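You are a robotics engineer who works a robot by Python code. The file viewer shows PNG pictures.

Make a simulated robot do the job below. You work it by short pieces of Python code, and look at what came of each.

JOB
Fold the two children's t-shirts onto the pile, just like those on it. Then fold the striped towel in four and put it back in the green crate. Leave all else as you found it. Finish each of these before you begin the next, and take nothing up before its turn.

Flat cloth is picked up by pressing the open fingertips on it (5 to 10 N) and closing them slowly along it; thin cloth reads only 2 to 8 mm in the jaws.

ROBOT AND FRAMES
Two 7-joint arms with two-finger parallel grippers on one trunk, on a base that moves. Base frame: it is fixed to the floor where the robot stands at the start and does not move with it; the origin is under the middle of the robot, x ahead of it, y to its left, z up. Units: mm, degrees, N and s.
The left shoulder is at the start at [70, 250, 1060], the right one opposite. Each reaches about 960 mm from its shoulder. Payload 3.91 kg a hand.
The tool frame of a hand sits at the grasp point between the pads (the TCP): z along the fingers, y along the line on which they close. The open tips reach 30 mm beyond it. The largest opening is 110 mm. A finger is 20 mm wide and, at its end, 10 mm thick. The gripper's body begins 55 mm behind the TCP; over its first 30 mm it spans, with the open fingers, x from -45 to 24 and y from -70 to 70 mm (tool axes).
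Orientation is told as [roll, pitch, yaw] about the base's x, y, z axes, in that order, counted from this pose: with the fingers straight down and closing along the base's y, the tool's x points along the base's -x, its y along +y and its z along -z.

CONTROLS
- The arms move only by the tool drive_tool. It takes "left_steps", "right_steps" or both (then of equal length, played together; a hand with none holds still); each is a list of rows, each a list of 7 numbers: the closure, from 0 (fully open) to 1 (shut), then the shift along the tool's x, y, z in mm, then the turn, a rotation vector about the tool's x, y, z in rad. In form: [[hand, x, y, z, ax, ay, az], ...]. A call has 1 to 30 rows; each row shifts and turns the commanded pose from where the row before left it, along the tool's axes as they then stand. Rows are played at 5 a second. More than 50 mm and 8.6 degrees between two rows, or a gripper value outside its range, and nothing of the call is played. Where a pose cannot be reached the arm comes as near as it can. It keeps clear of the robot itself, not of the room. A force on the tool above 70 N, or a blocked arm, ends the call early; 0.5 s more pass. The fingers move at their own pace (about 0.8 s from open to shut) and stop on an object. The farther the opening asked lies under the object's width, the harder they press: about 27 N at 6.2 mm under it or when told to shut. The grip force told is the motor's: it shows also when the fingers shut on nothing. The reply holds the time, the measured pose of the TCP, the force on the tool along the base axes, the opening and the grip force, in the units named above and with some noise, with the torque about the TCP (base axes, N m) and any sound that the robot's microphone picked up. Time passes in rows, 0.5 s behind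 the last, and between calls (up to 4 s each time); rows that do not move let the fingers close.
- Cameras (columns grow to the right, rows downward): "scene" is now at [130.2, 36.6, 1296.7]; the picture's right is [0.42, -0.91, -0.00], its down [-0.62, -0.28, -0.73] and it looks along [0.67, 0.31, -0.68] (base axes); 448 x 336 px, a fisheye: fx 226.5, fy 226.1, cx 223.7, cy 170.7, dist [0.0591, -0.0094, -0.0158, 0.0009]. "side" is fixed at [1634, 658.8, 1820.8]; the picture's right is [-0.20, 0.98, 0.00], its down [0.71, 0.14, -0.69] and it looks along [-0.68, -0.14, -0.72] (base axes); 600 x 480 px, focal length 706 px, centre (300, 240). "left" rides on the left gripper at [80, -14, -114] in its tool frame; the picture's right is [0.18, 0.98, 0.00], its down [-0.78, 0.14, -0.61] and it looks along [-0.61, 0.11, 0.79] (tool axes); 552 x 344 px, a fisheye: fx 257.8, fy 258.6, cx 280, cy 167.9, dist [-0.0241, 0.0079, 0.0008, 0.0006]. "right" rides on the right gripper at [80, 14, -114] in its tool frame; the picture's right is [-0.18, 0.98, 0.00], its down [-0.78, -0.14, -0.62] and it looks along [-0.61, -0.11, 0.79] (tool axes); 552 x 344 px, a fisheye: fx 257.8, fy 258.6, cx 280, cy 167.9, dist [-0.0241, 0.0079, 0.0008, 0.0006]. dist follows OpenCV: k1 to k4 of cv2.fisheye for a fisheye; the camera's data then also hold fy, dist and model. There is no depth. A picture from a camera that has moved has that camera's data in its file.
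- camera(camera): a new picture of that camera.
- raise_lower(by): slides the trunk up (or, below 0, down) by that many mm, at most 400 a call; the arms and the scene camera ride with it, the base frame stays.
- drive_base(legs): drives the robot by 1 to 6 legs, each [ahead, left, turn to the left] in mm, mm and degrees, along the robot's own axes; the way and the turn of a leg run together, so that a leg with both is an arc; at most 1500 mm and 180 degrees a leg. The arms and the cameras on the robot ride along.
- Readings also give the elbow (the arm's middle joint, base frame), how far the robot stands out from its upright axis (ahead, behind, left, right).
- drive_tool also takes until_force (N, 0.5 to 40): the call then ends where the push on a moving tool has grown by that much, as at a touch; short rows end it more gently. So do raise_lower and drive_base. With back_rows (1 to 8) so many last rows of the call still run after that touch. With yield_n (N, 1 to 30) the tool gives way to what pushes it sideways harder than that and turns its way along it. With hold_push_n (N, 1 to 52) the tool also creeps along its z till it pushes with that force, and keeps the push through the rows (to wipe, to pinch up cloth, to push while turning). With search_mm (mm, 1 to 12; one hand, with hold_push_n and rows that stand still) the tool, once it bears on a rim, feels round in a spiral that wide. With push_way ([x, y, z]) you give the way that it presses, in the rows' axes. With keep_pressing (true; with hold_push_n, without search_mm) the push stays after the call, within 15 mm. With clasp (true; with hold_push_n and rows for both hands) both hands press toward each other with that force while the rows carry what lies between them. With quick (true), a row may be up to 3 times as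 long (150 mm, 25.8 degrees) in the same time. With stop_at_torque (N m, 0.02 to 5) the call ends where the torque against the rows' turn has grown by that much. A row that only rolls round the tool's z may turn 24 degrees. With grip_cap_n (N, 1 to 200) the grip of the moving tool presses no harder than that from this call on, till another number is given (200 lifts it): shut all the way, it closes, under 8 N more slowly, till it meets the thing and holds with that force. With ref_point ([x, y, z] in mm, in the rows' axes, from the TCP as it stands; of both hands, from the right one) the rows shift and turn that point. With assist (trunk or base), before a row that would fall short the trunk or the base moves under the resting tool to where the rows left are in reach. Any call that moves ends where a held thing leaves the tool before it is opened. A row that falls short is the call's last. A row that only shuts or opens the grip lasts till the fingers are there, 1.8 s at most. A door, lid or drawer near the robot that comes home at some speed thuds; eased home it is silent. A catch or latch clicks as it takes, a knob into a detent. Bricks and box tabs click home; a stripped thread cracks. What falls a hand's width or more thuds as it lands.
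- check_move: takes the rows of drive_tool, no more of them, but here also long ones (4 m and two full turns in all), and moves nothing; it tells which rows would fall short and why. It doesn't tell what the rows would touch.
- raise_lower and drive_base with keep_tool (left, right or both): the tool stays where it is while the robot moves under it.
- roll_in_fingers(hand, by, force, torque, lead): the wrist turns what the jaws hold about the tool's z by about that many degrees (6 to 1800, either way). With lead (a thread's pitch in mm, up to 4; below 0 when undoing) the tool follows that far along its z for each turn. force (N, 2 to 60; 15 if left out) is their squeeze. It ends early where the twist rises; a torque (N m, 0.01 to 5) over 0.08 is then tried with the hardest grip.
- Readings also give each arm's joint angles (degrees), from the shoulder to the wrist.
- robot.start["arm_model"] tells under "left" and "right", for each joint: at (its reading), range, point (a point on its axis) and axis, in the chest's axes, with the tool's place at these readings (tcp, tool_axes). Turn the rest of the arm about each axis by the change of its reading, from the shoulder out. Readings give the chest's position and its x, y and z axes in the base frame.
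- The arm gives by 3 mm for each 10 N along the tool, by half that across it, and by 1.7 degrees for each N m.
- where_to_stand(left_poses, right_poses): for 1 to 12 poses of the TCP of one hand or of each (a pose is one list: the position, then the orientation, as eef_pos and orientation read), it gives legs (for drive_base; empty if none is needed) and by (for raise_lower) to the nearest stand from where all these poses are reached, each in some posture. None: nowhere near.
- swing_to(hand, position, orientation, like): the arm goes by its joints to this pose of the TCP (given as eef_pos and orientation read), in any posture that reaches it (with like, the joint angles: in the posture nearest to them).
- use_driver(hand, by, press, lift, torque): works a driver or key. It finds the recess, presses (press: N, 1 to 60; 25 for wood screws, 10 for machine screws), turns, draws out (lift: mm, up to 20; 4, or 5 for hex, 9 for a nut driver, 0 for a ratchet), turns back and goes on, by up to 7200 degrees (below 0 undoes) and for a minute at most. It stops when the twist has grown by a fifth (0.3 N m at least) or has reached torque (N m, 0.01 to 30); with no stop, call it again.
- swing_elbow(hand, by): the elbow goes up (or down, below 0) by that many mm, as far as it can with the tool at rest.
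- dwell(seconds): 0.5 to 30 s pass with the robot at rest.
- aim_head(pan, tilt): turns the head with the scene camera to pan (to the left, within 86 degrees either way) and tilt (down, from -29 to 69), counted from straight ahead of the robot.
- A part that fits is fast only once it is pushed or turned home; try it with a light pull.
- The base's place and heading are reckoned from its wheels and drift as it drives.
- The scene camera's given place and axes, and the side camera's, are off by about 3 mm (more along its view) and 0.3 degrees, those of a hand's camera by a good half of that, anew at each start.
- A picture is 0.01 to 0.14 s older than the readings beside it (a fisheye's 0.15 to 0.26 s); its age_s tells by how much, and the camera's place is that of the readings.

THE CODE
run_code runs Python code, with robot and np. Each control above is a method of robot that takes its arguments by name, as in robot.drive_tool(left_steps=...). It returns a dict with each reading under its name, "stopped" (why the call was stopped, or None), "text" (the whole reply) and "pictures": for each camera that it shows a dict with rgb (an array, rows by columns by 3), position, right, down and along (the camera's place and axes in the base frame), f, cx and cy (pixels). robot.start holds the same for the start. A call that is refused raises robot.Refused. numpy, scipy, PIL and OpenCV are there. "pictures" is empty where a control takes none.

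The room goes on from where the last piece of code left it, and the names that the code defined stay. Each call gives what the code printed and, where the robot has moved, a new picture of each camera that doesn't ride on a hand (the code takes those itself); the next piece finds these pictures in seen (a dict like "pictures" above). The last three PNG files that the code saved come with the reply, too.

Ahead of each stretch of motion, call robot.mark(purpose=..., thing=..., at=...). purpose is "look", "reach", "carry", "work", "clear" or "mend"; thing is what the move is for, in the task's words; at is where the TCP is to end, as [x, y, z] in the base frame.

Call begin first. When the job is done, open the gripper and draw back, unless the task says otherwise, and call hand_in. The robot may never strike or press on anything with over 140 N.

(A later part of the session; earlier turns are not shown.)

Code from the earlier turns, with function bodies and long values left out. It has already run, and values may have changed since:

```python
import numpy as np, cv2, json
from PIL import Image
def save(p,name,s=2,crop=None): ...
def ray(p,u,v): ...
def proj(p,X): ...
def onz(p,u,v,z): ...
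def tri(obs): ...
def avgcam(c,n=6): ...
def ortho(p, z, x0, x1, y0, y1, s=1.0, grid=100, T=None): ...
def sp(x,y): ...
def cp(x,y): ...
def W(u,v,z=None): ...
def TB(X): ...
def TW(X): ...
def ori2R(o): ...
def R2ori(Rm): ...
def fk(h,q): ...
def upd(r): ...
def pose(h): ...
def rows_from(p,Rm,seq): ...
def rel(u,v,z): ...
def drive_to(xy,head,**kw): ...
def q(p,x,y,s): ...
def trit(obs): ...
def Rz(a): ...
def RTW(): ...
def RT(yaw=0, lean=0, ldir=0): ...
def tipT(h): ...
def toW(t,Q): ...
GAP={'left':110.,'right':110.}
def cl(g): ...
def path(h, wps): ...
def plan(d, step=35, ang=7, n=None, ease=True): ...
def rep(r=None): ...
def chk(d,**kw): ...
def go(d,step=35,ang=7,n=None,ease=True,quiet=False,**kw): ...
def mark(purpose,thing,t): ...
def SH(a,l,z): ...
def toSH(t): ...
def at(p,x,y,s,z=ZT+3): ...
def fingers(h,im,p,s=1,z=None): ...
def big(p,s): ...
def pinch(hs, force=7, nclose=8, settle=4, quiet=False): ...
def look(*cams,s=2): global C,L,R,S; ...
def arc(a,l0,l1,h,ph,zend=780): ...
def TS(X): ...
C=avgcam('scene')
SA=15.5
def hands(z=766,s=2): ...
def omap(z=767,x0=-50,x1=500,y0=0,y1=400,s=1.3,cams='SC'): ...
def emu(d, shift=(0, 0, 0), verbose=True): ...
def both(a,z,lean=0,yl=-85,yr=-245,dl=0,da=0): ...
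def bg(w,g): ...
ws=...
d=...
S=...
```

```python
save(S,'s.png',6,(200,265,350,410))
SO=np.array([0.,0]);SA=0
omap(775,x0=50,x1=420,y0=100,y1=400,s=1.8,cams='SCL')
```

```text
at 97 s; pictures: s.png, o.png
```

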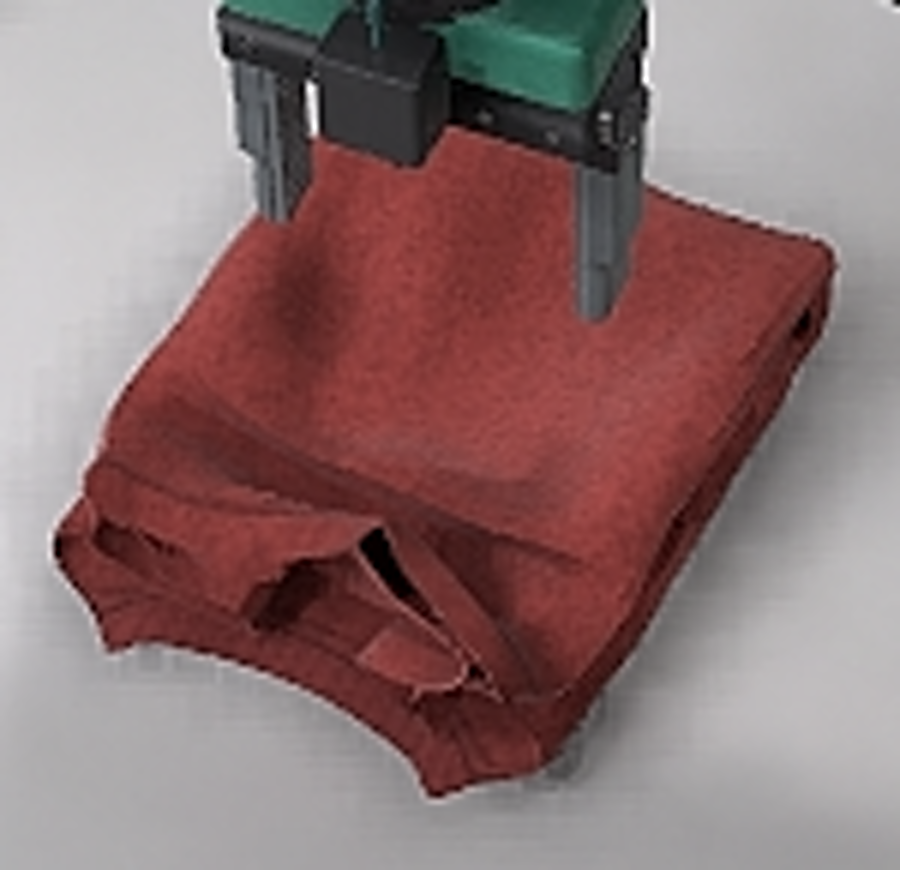

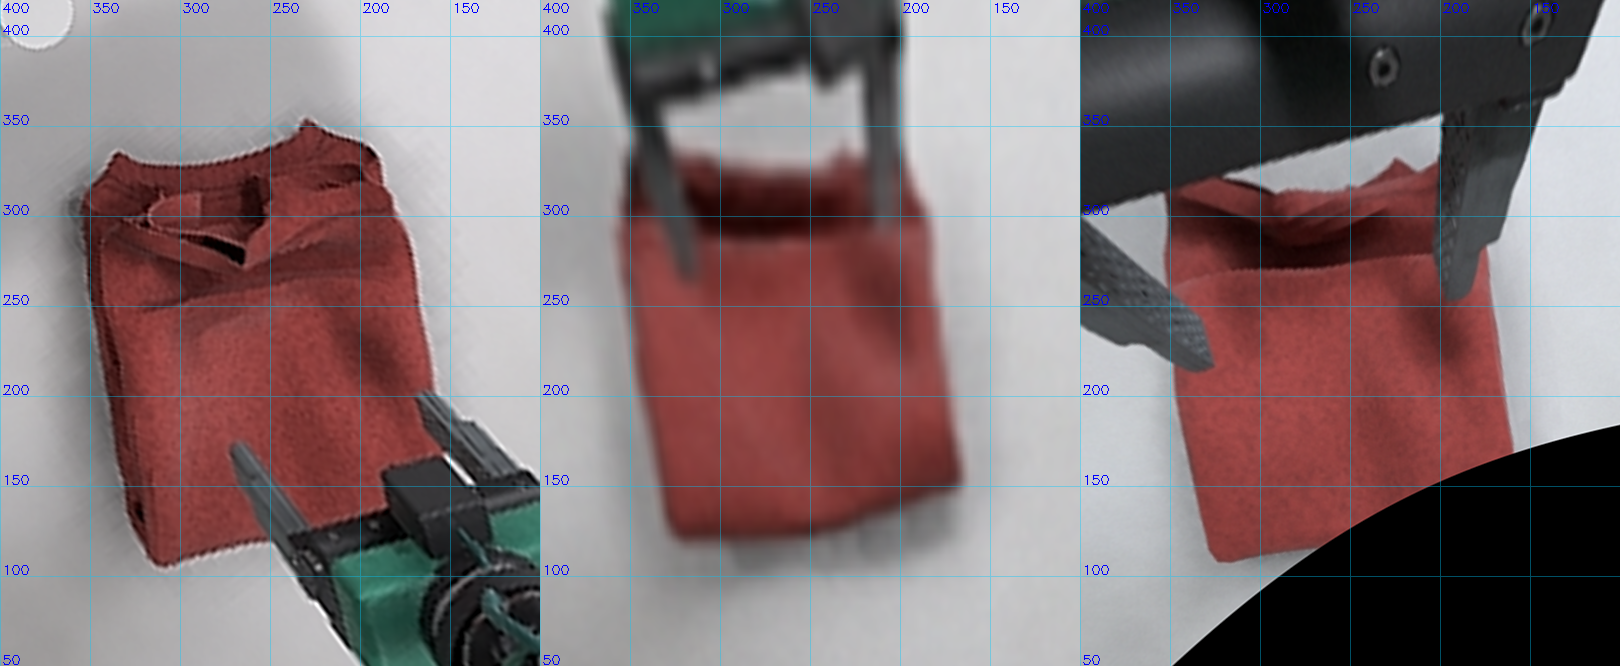

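```python
for v in (140,180,220):
  for a in (0,10):
   for tilt in (50,60):
    e=np.array([np.cos(np.radians(a)),np.sin(np.radians(a)),0]);p=np.array([-10,v,772.])
    carry=dict(right=[((-40,40,900),RT(-110,20,200),60),(p-45*e+[0,0,28],RT(-90+a,tilt,180+a),70),(p,RT(-90+a,tilt,180+a),70),
       ((60,v,900),RT(-90+a,25,180+a),0),((200,v,1020),RT(-90,0,180),0),((280,60,1050),RT(-180,8,180),0),((420,-90,1030),RT(-270,20,180),0),((380,-90,950),RT(-270,25,180),0),((250,-90,820),RT(-270,40,180),0)])
    print(v,a,tilt,emu(carry,(0,0,0),False)[:170])
```

```text
140 0 50 right hand would fall short: row 1, 2, 3 (row 1: joint 4 at its end (1 is at the shoulder); short by 14.0 mm and 3.0 degrees; another posture of the arm reaches the last 
140 0 60 right hand would fall short: row 1, 2, 3 (row 1: joint 4 at its end (1 is at the shoulder); short by 14.0 mm and 3.0 degrees; another posture of the arm reaches the last 
140 10 50 right hand would fall short: row 1, 2, 3 (row 1: joint 4 at its end (1 is at the shoulder); short by 14.0 mm and 3.0 degrees; another posture of the arm reaches the last 
140 10 60 right hand would fall short: row 1, 2, 3 (row 1: joint 4 at its end (1 is at the shoulder); short by 14.0 mm and 3.0 degrees; another posture of the arm reaches the last 
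180 0 50 right hand would fall short: row 1, 2 (row 1: joint 4 at its end (1 is at the shoulder); short by 14.0 mm and 3.0 degrees; another posture of the arm reaches the last pos
180 0 60 right hand would fall short: row 1, 2, 3 (row 1: joint 4 at its end (1 is at the shoulder); short by 14.0 mm and 3.0 degrees; another posture of the arm reaches the last 
180 10 50 right hand would fall short: row 1, 2, 3 (row 1: joint 4 at its end (1 is at the shoulder); short by 14.0 mm and 3.0 degrees; another posture of the arm reaches the last 
180 10 60 right hand would fall short: row 1, 2, 3 (row 1: joint 4 at its end (1 is at the shoulder); short by 14.0 mm and 3.0 degrees; another posture of the arm reaches the last 
220 0 50 right hand would fall short: row 1, 2, 5, 6, 7, 8, 9 (row 1: joint 4 at its end (1 is at the shoulder); short by 14.0 mm and 3.0 degrees; another posture of the arm reach
220 0 60 right hand would fall short: row 1, 2, 5, 6, 7, 8, 9 (row 1: joint 4 at its end (1 is at the shoulder); short by 14.0 mm and 3.0 degrees; another posture of the arm reach
220 10 50 right hand would fall short: row 1, 2, 5, 6, 7, 8, 9 (row 1: joint 4 at its end (1 is at the shoulder); short by 14.0 mm and 3.0 degrees; another posture of the arm reach
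220 10 60 right hand would fall short: row 1, 2, 3, 5, 6, 7, 8, 9 (row 1: joint 4 at its end (1 is at the shoulder); short by 14.0 mm and 3.0 degrees; another posture of the arm re
at 97 s; pictures: scene, side
```

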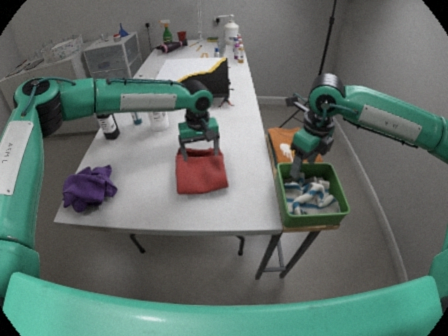

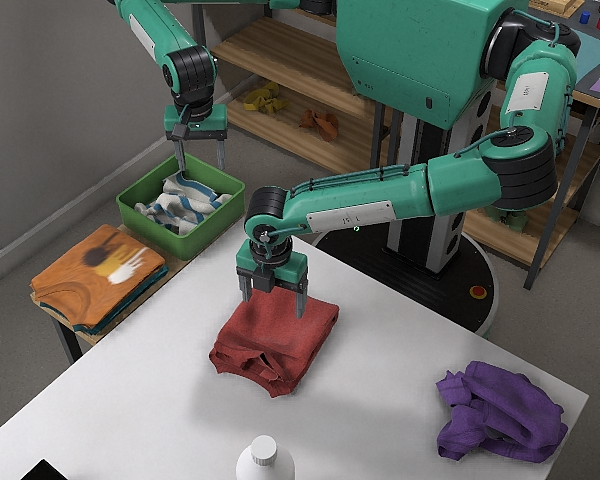

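```python
for sh in [(0,0,0),(-60,0,0),(0,0,80)]:
 for v in (180,230):
   for tilt in (50,60):
    a=0
    e=np.array([1.,0,0]);p=np.array([-10,v,772.])
    carry=dict(right=[((20,90,880),RT(-115,15,180),60),((-50,v-20,820),RT(-95,35,180),70),(p-45*e+[0,0,18],RT(-90+a,tilt,180+a),70),(p,RT(-90+a,tilt,180+a),70)])
    print(sh,v,tilt,emu(carry,sh,False)[:150])
```

```text
(0, 0, 0) 180 50 every row is in reach
(0, 0, 0) 180 60 right hand would fall short: row 3 (row 3: the arm would meet the robot's body; short by 8.0 mm and 4.0 degrees; another posture of the arm reaches th
(0, 0, 0) 230 50 every row is in reach
(0, 0, 0) 230 60 right hand would fall short: row 3 (row 3: the arm would meet the robot's body; short by 8.0 mm and 4.0 degrees; another posture of the arm reaches th
(-60, 0, 0) 180 50 every row is in reach
(-60, 0, 0) 180 60 every row is in reach
(-60, 0, 0) 230 50 every row is in reach
(-60, 0, 0) 230 60 every row is in reach
(0, 0, 80) 180 50 every row is in reach
(0, 0, 80) 180 60 every row is in reach
(0, 0, 80) 230 50 every row is in reach
(0, 0, 80) 230 60 every row is in reach
at 97 s; pictures: scene, side
```

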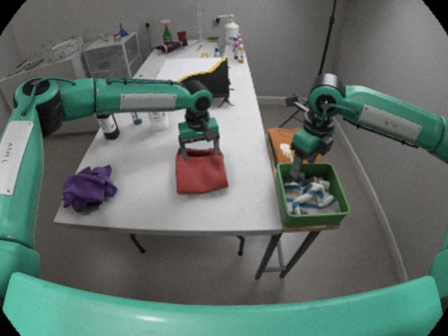

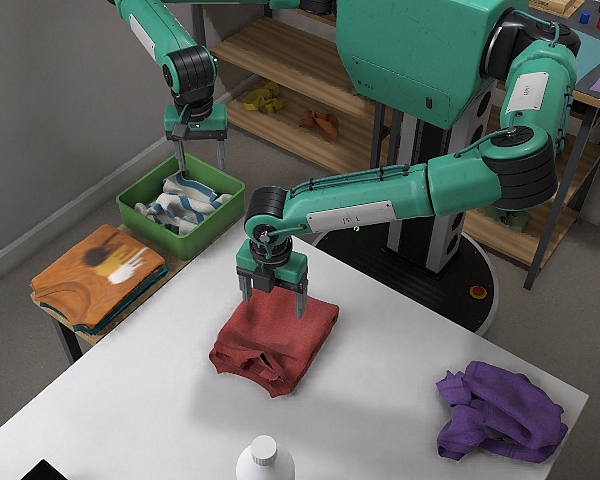

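```python
mark('reach','red t-shirt',(235,263,778))
go(dict(left=[((228,259,805),RT(11),90),((233,263,778),RT(9.5),90)]),step=20,quiet=True)
mark('carry','red t-shirt',(72,220,775))
t,_=tipT('left')
o=plan(dict(left=[((70,220,t[2]),RT(0),90)]),step=16)
rows=[[cl(90),0,0,0,0,0,0]]*4+o['left_steps']
r=upd(robot.drive_tool(left_steps=rows,hold_push_n=4));rep(r)
look('c','l','s');omap(775,x0=-100,x1=250,y0=80,y1=380,s=1.8,cams='SCL')
```

```text
["left joints allow a turn about the tool's z of: [250.0, -90.0]"]
left tip [ 70.2 222.1 772.6] ori [-0. -0. -0.] gap 90.1 grip 0.0 F [1.4, 0.0, 3.4] q [95, 22, -115, 107, 87, -66, 85] elb [  17.  560. 1143.]
right tip [ 89.9 -29.6 929.7] ori [   0.    0. -140.] gap 64.6 grip 0.0 F [-0.2, -0.2, 0.0] q [96, 49, -93, 115, -86, 90, 26] elb [ -83. -359. 1149.]
at 104 s; pictures: scene, side, l.png, s.png, o.png
```

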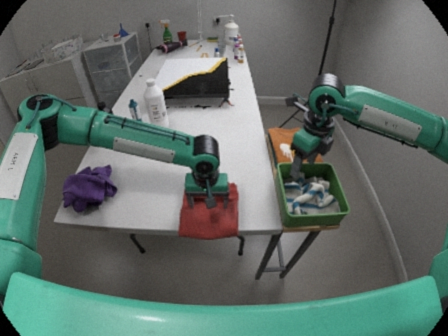

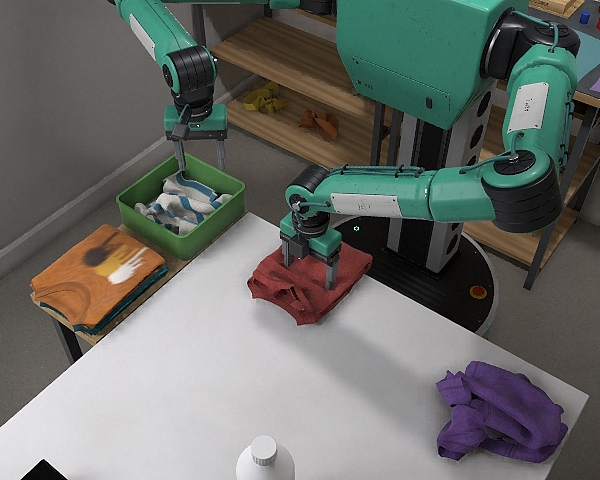

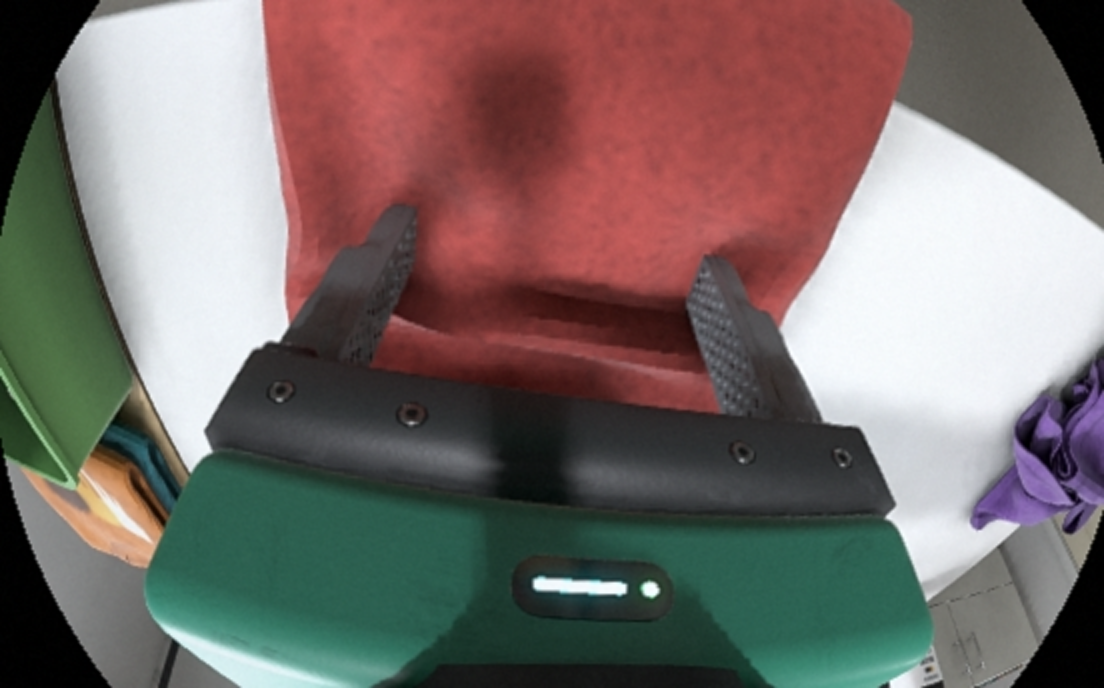

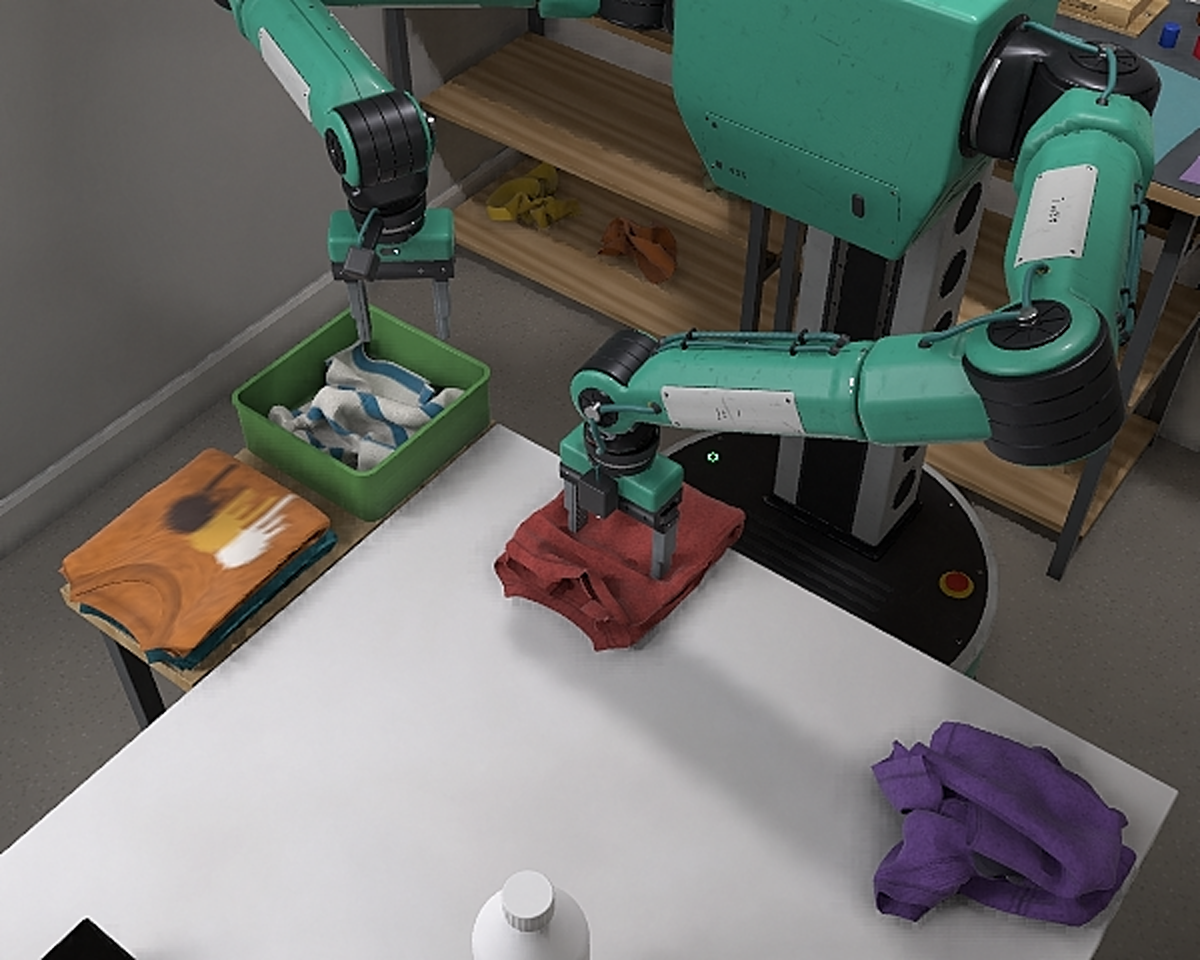

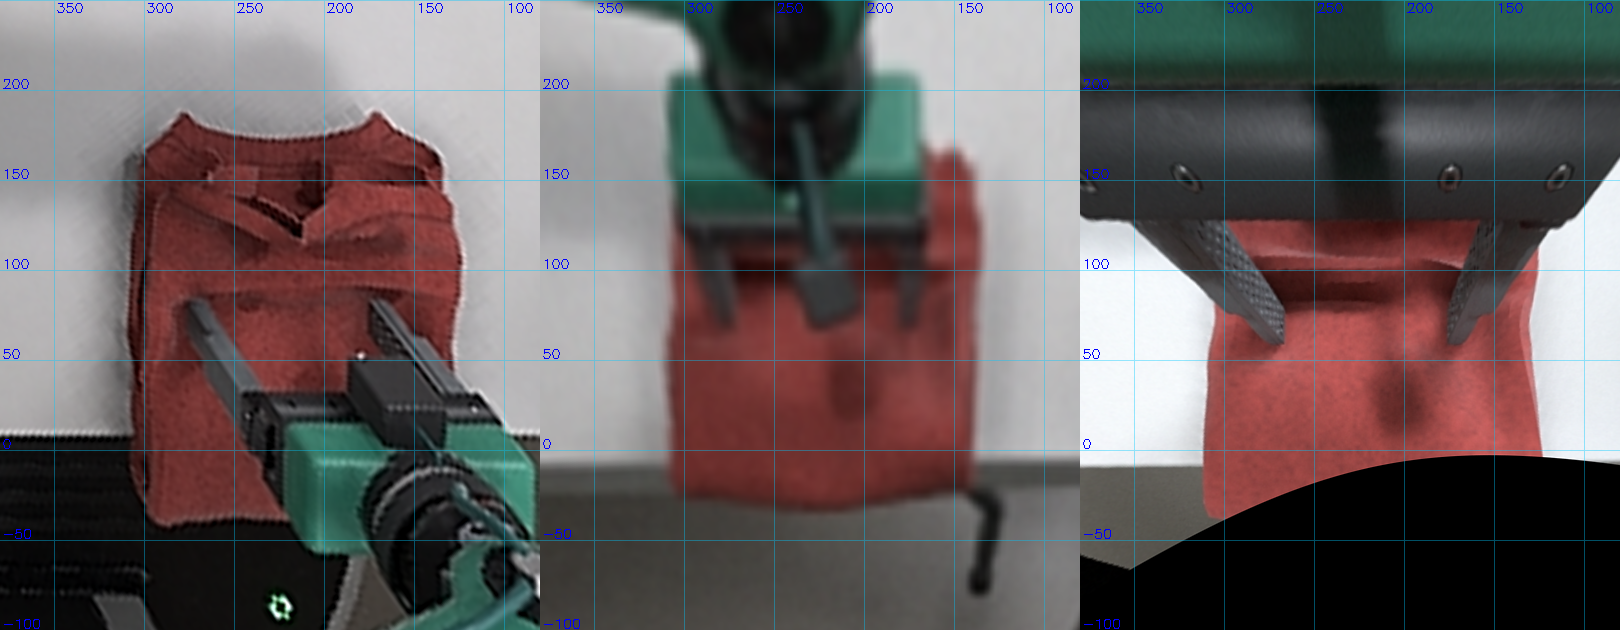

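```python
d=dict(left=[((61,222,772.4),RT(0),90),((61,222,800),RT(0),90),((110,330,870),RT(0),80),((150,480,900),RT(0),70),((160,520,900),RT(0),70)],
       right=[((88,-26,928),RT(-139),64),((82,-15,922),RT(-136),65),((20,80,885),RT(-115,15,180),68),((-45,190,822),RT(-95,38,180),70),((-50,222,790),RT(-90,54,180),70)])
if chk(d,step=30,ang=7):
    mark('reach','red t-shirt',(-50,222,790));go(d,step=30,ang=7)
    look('c','s','r');omap(775,x0=-100,x1=250,y0=80,y1=380,s=1.8,cams='SC')
```

```text
16 rows: every row is in reach
["left joints allow a turn about the tool's z of: [210.0, -130.0]", "right joints allow a turn about the tool's z of: [120.0, -50.0]"]
left tip [162.1 519.7 896.8] ori [-0.  0. -0.] gap 71.8 grip 0.0 F [-0.1, -0.1, -0.1] q [107, 55, -113, 100, 98, -80, 41] elb [-127.  747. 1184.]
right tip [-50.7 221.1 789.6] ori [ 54.  -0. -90.] gap 70.7 grip 0.1 F [-0.2, -0.2, -0.2] q [90, -13, -128, 128, -142, 108, 61] elb [  26.   34. 1110.]
at 108 s; pictures: scene, side, s.png, r.png, o.png
```

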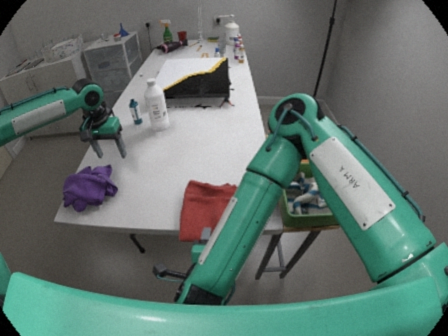

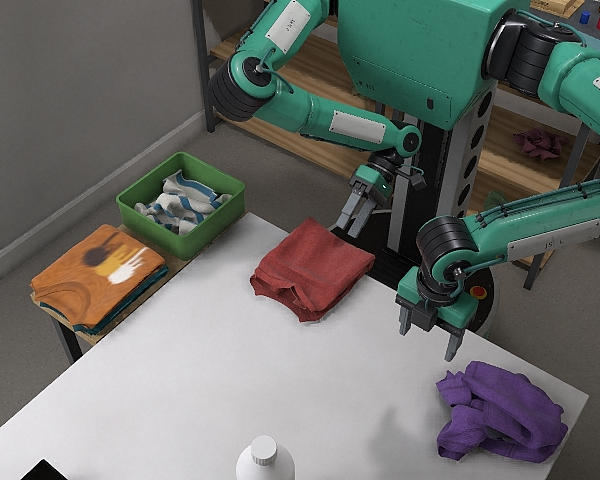

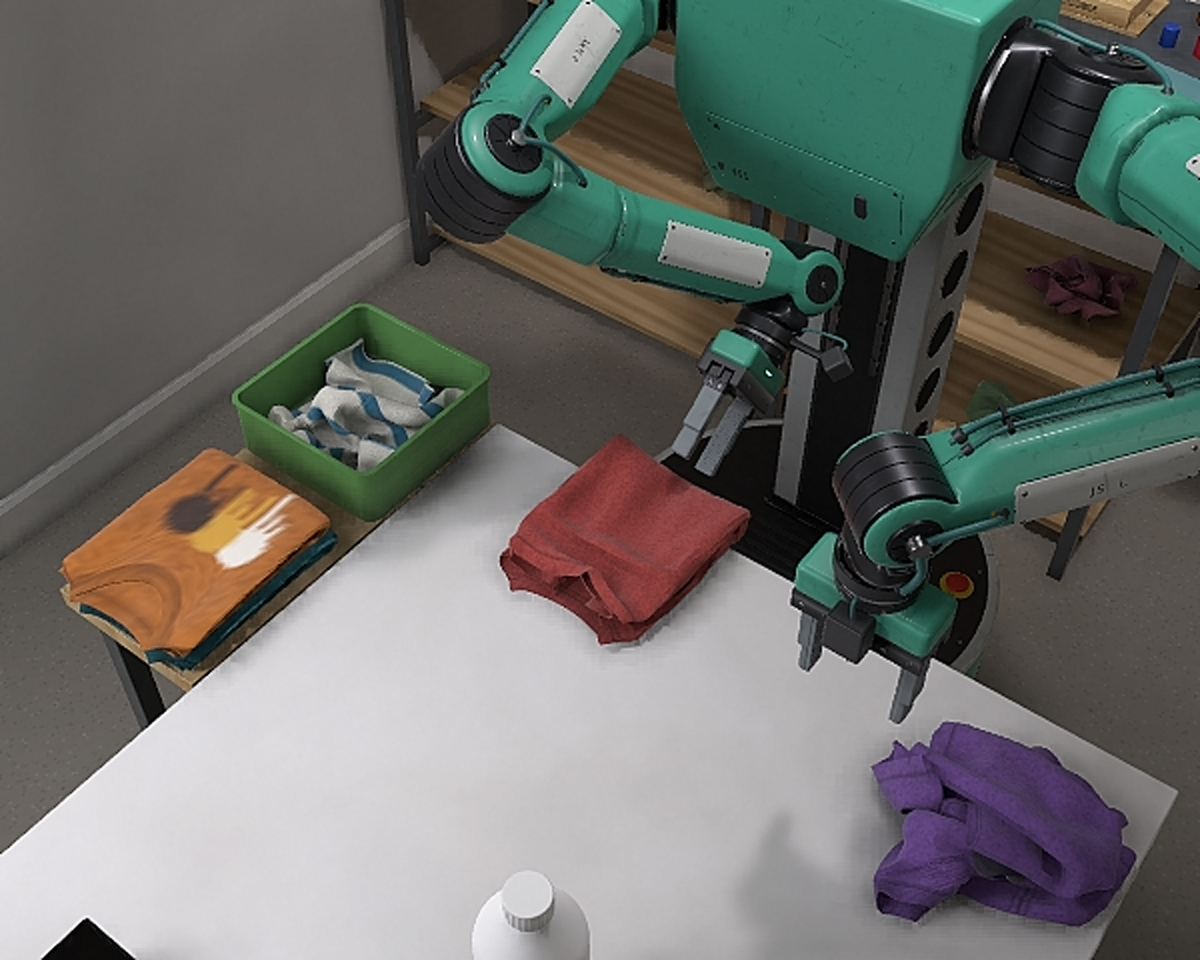

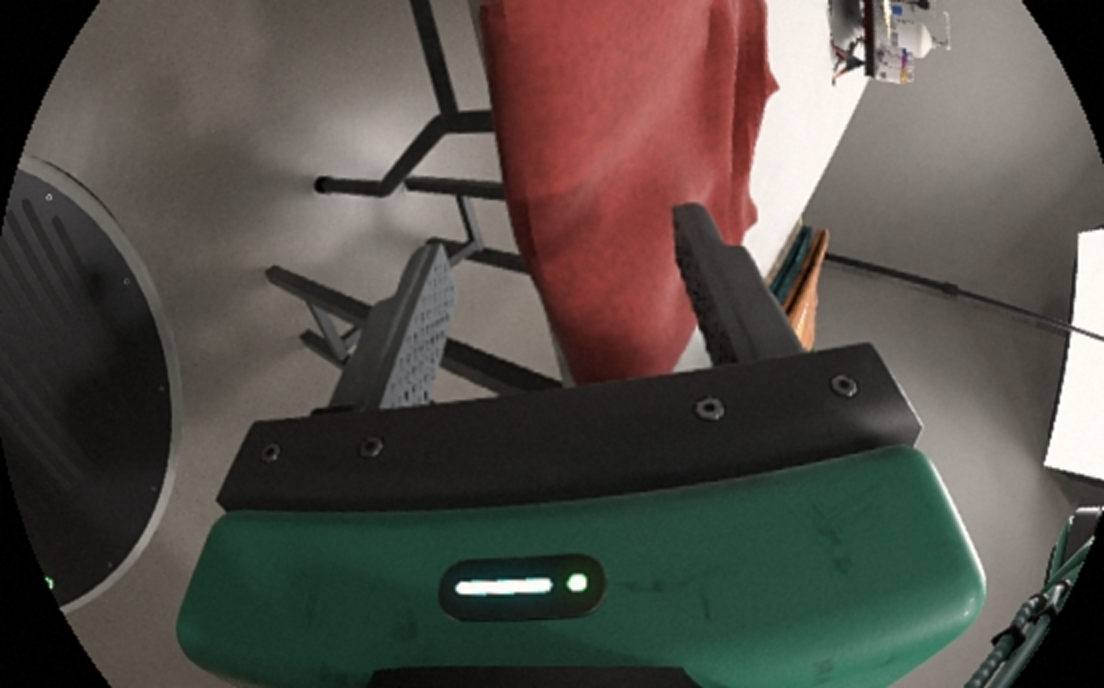

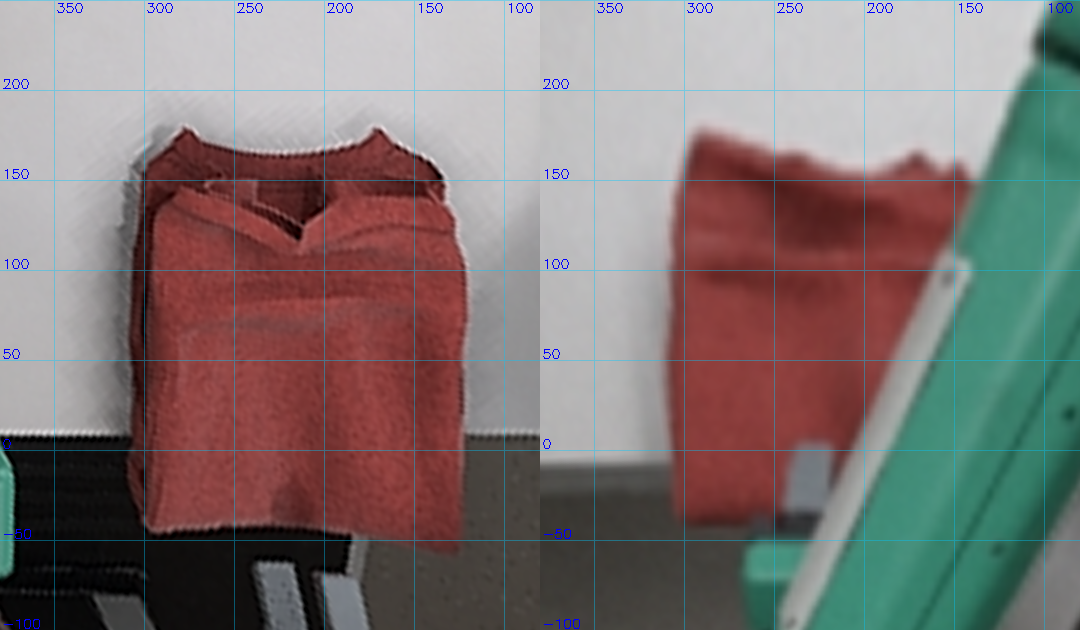

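```python
mark('reach','red t-shirt',(-7,221,773))
go(dict(right=[((-25,221,777),RT(-90,55,180),70),((-7,221,773),RT(-90,55,180),62)]),step=14,quiet=True)
r=upd(robot.drive_tool(right_steps=[[cl(g),0,0,0,0,0,0] for g in (48,36,24,12,0,0,0)]));GAP['right']=0;rep(r)
look('s','r')
```

```text
["right joints allow a turn about the tool's z of: [130.0, -50.0]"]
left tip [162.  519.9 896.7] ori [-0.  0. -0.] gap 71.8 grip 0.1 F [0.1, 0.1, -0.1] q [107, 55, -113, 100, 98, -80, 41] elb [-127.  747. 1184.]
right tip [ -6.6 220.9 772.5] ori [ 55.  -0. -90.] gap 7.6 grip 16.6 F [0.0, -0.2, 0.2] q [92, -11, -131, 123, -146, 102, 58] elb [  31.   17. 1117.]
at 112 s; pictures: scene, side, s.png, r.png
```

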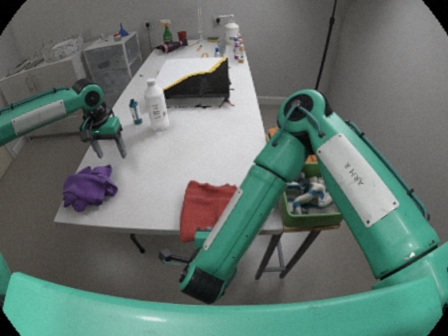

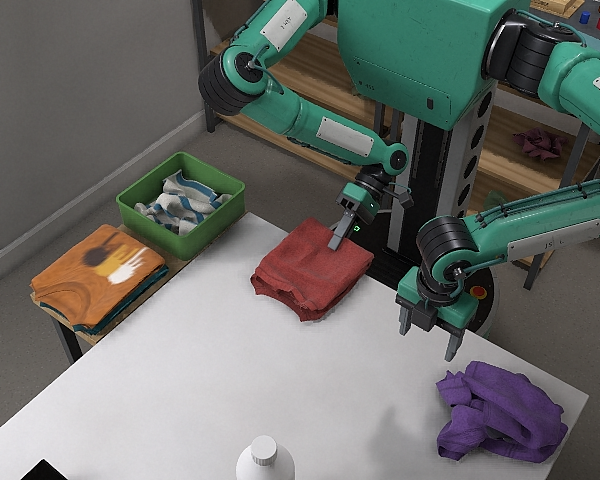

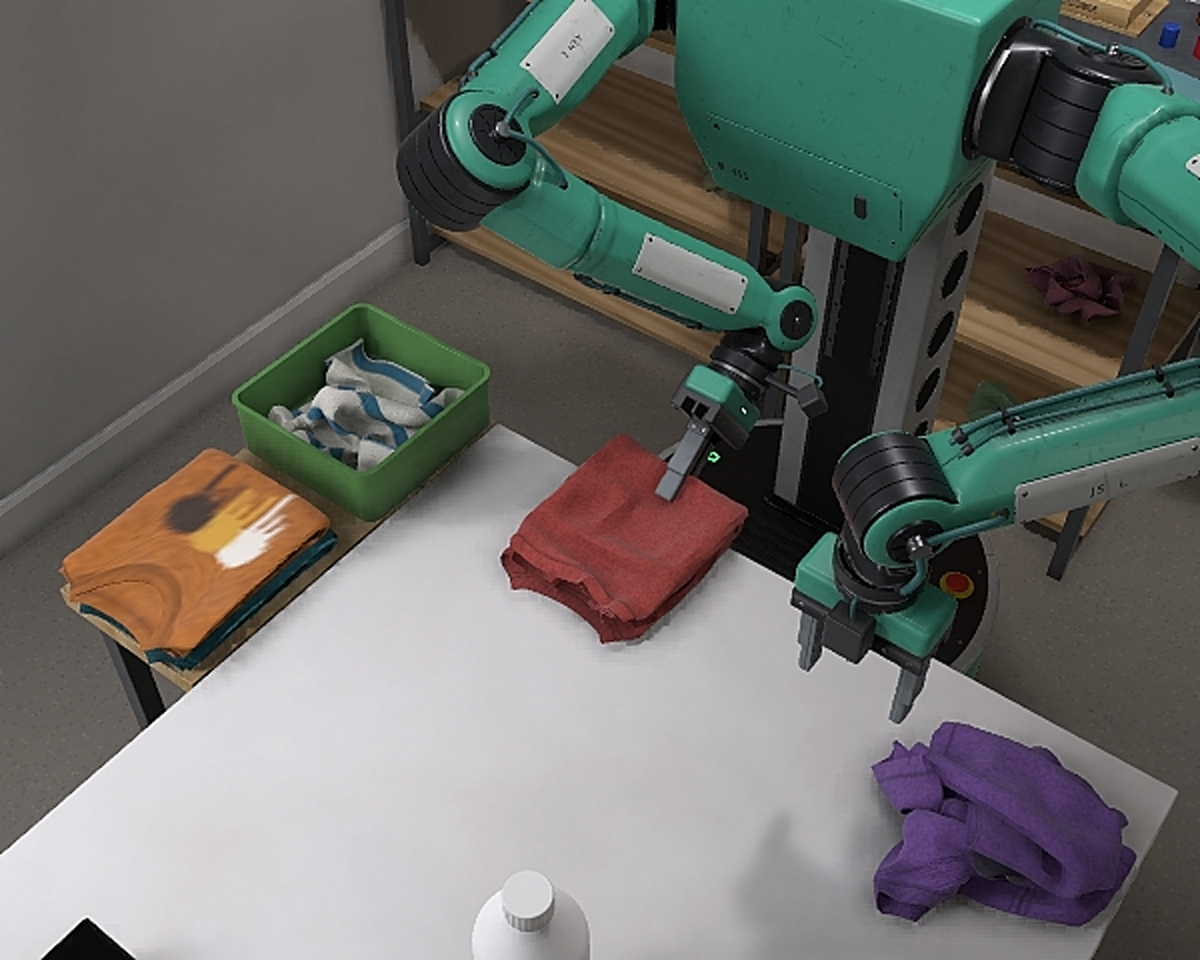

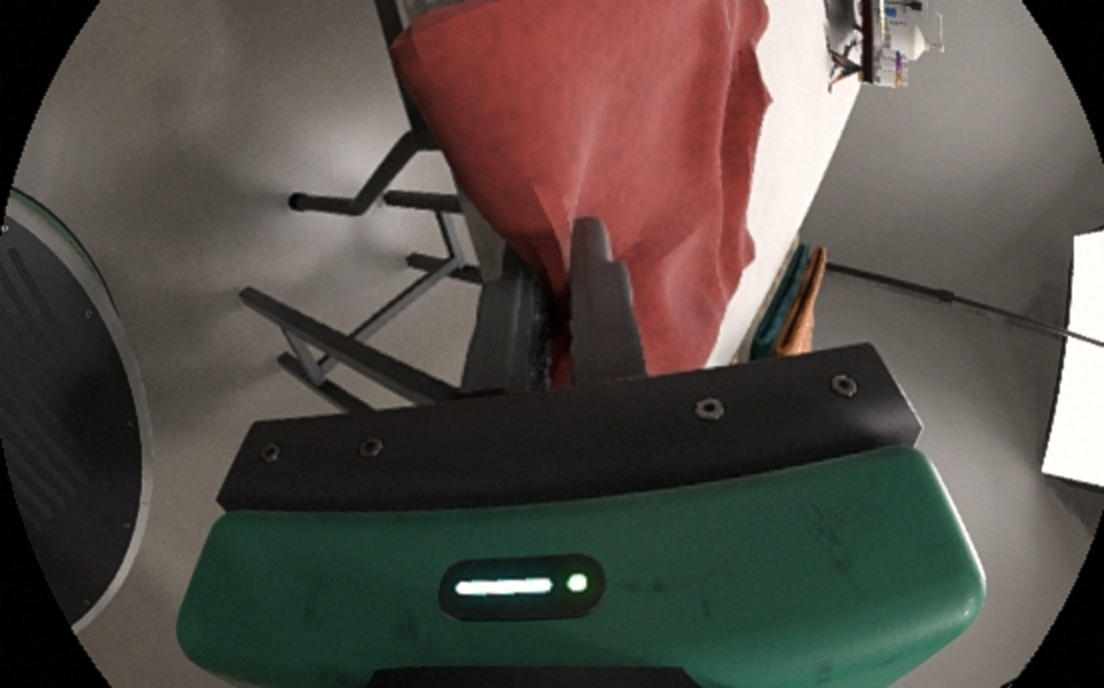

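```python
d=dict(right=[((5,221,815),RT(-90,44,180),0),((40,221,880),RT(-90,28,180),0),((95,221,940),RT(-90,12,180),0),((150,215,990),RT(-92,2,180),0)])
if chk(d,step=22,ang=5):
    mark('carry','red t-shirt',(150,215,990));go(d,step=22,ang=5)
    look('r','c','s')
```

```text
16 rows: every row is in reach
["right joints allow a turn about the tool's z of: [210.0, -160.0]"]
left tip [162.1 519.9 896.6] ori [-0.  0. -0.] gap 71.8 grip 0.1 F [0.2, 0.3, 0.0] q [107, 55, -113, 100, 98, -80, 41] elb [-127.  747. 1184.]
right tip [149.2 214.4 991.1] ori [  2.   0. -92.] gap 7.2 grip 15.3 F [-0.1, -0.4, -0.4] q [106, 13, -96, 89, -77, 87, -13] elb [  21. -140. 1225.]
at 118 s; pictures: scene, side, r.png, c.png, s.png
```

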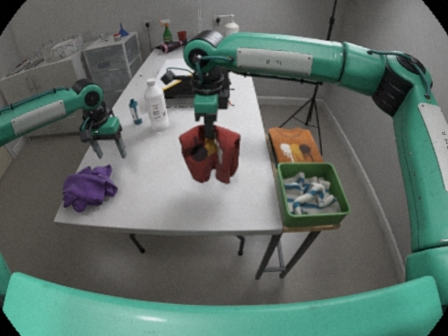

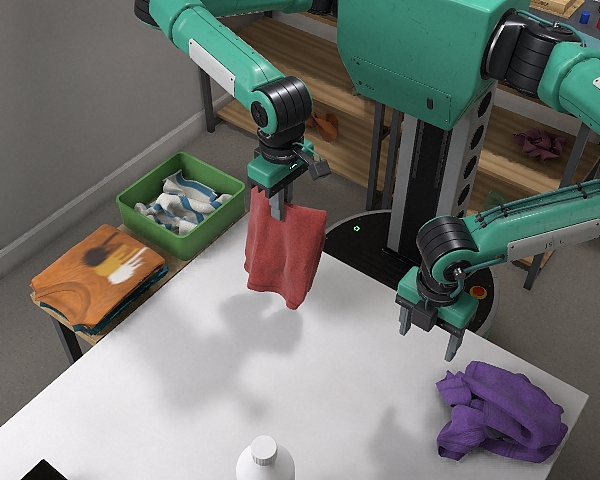

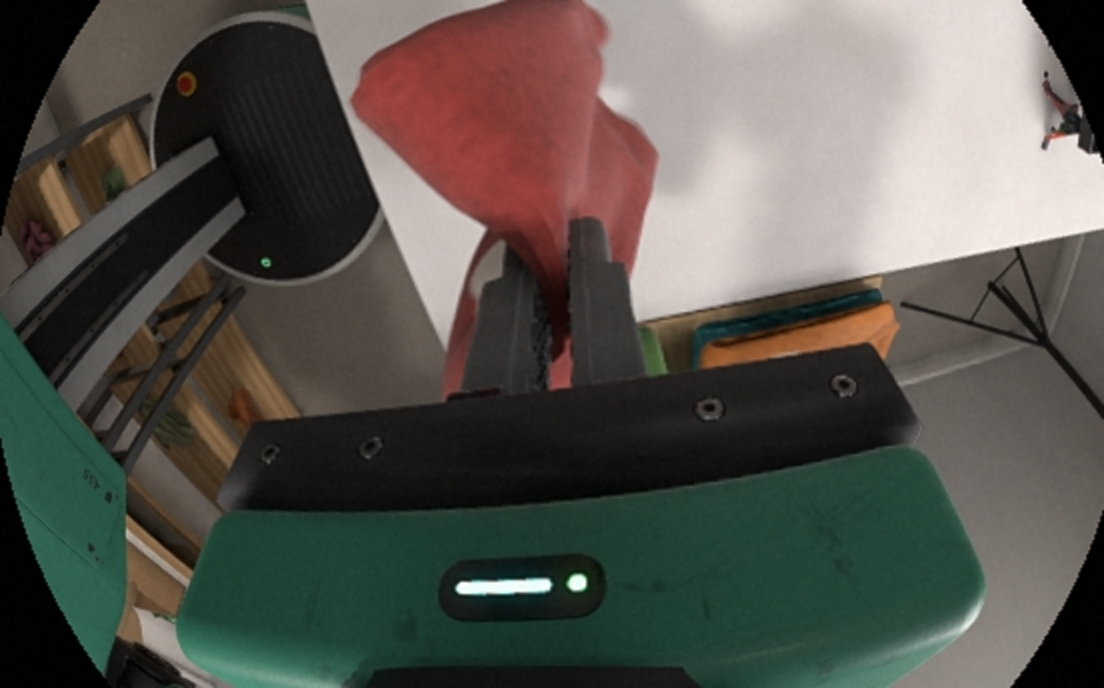

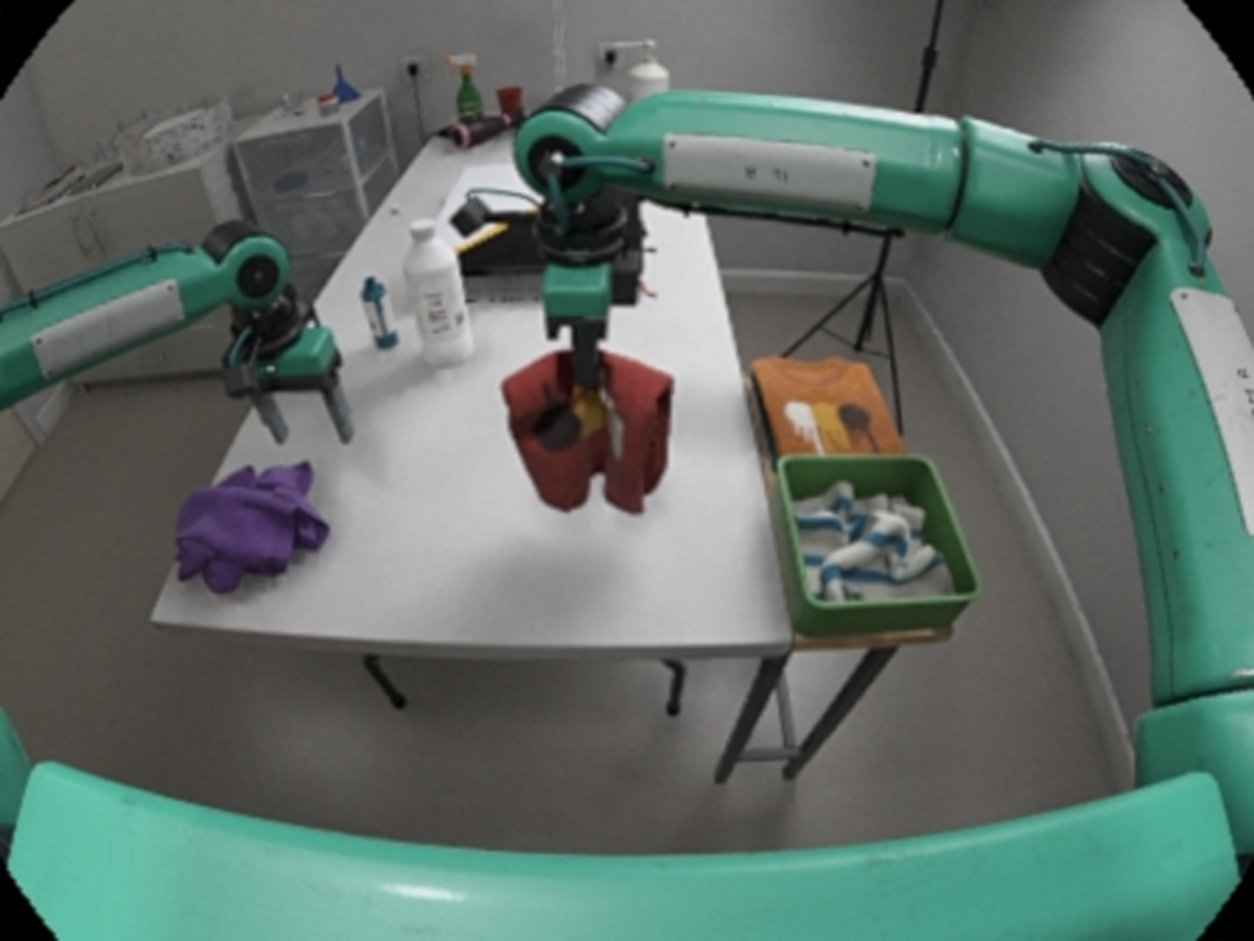

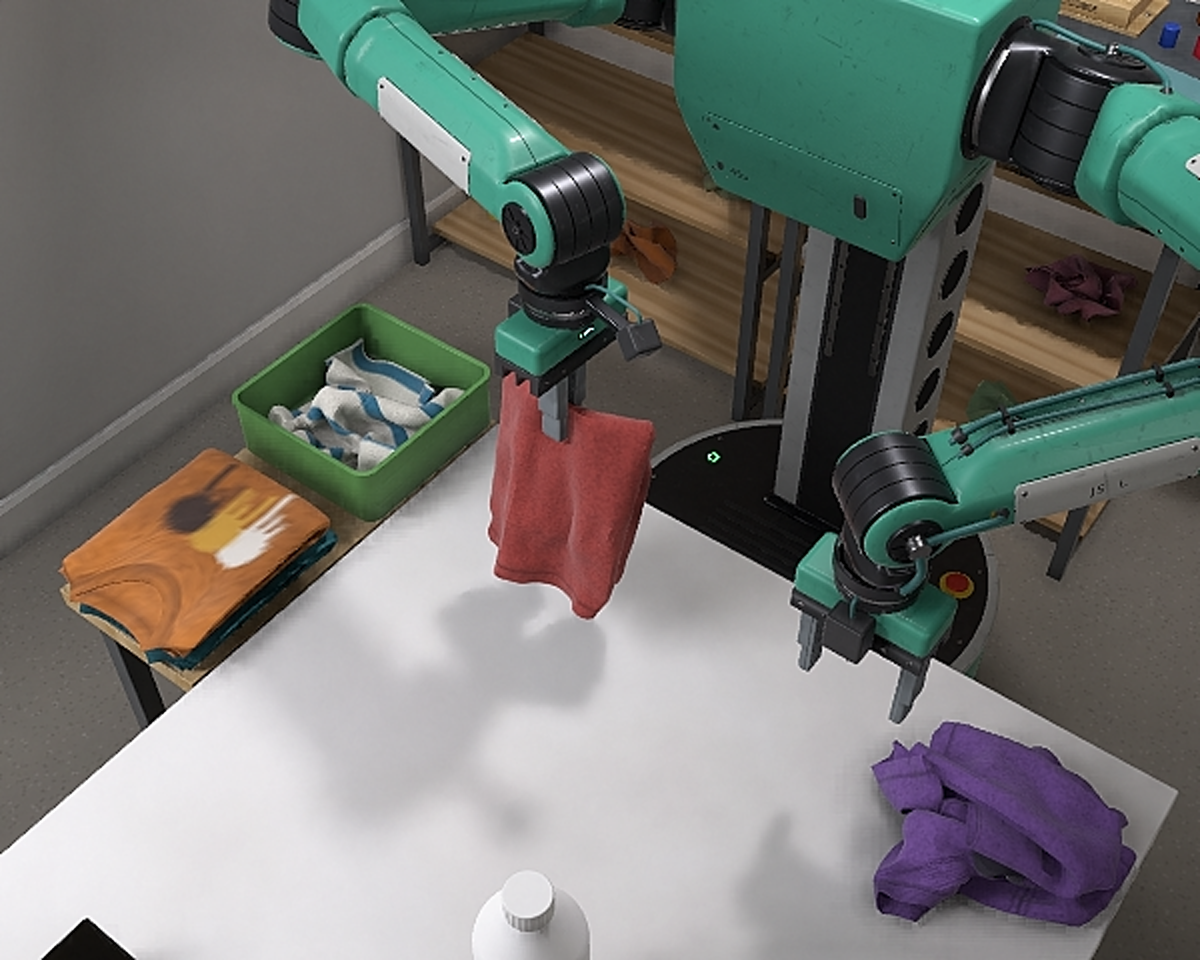

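```python
a=ortho(C,796,150,500,-250,80,2,50,TW);b=ortho(S,796,150,500,-250,80,2,50,TW)
Image.fromarray(np.hstack([a,b])).save('o.png')
d=dict(right=[((230,150,1020),RT(-150,6,180),0),((340,30,1030),RT(-215,14,180),0),((425,-92,1015),RT(-270,24,180),0)])
if chk(d,step=28,ang=7):
    mark('carry','red t-shirt',(425,-92,1015));go(d,step=28,ang=7)
    look('c','s')
```

```text
32 rows: every row is in reach
["right joints allow a turn about the tool's z of: [50.0, -290.0]"]
left tip [162.  519.4 896.9] ori [-0.  0. -0.] gap 71.8 grip 0.0 F [-0.1, 0.1, -0.1] q [107, 56, -113, 100, 98, -80, 41] elb [-127.  748. 1184.]
right tip [ 424.7  -92.9 1015. ] ori [-24.  -0.  90.] gap 6.8 grip 14.4 F [-0.2, 0.0, -0.5] q [107, 28, -110, 57, -82, 67, 119] elb [ -11. -241. 1220.]
at 128 s; pictures: scene, side, o.png, c.png, s.png
```

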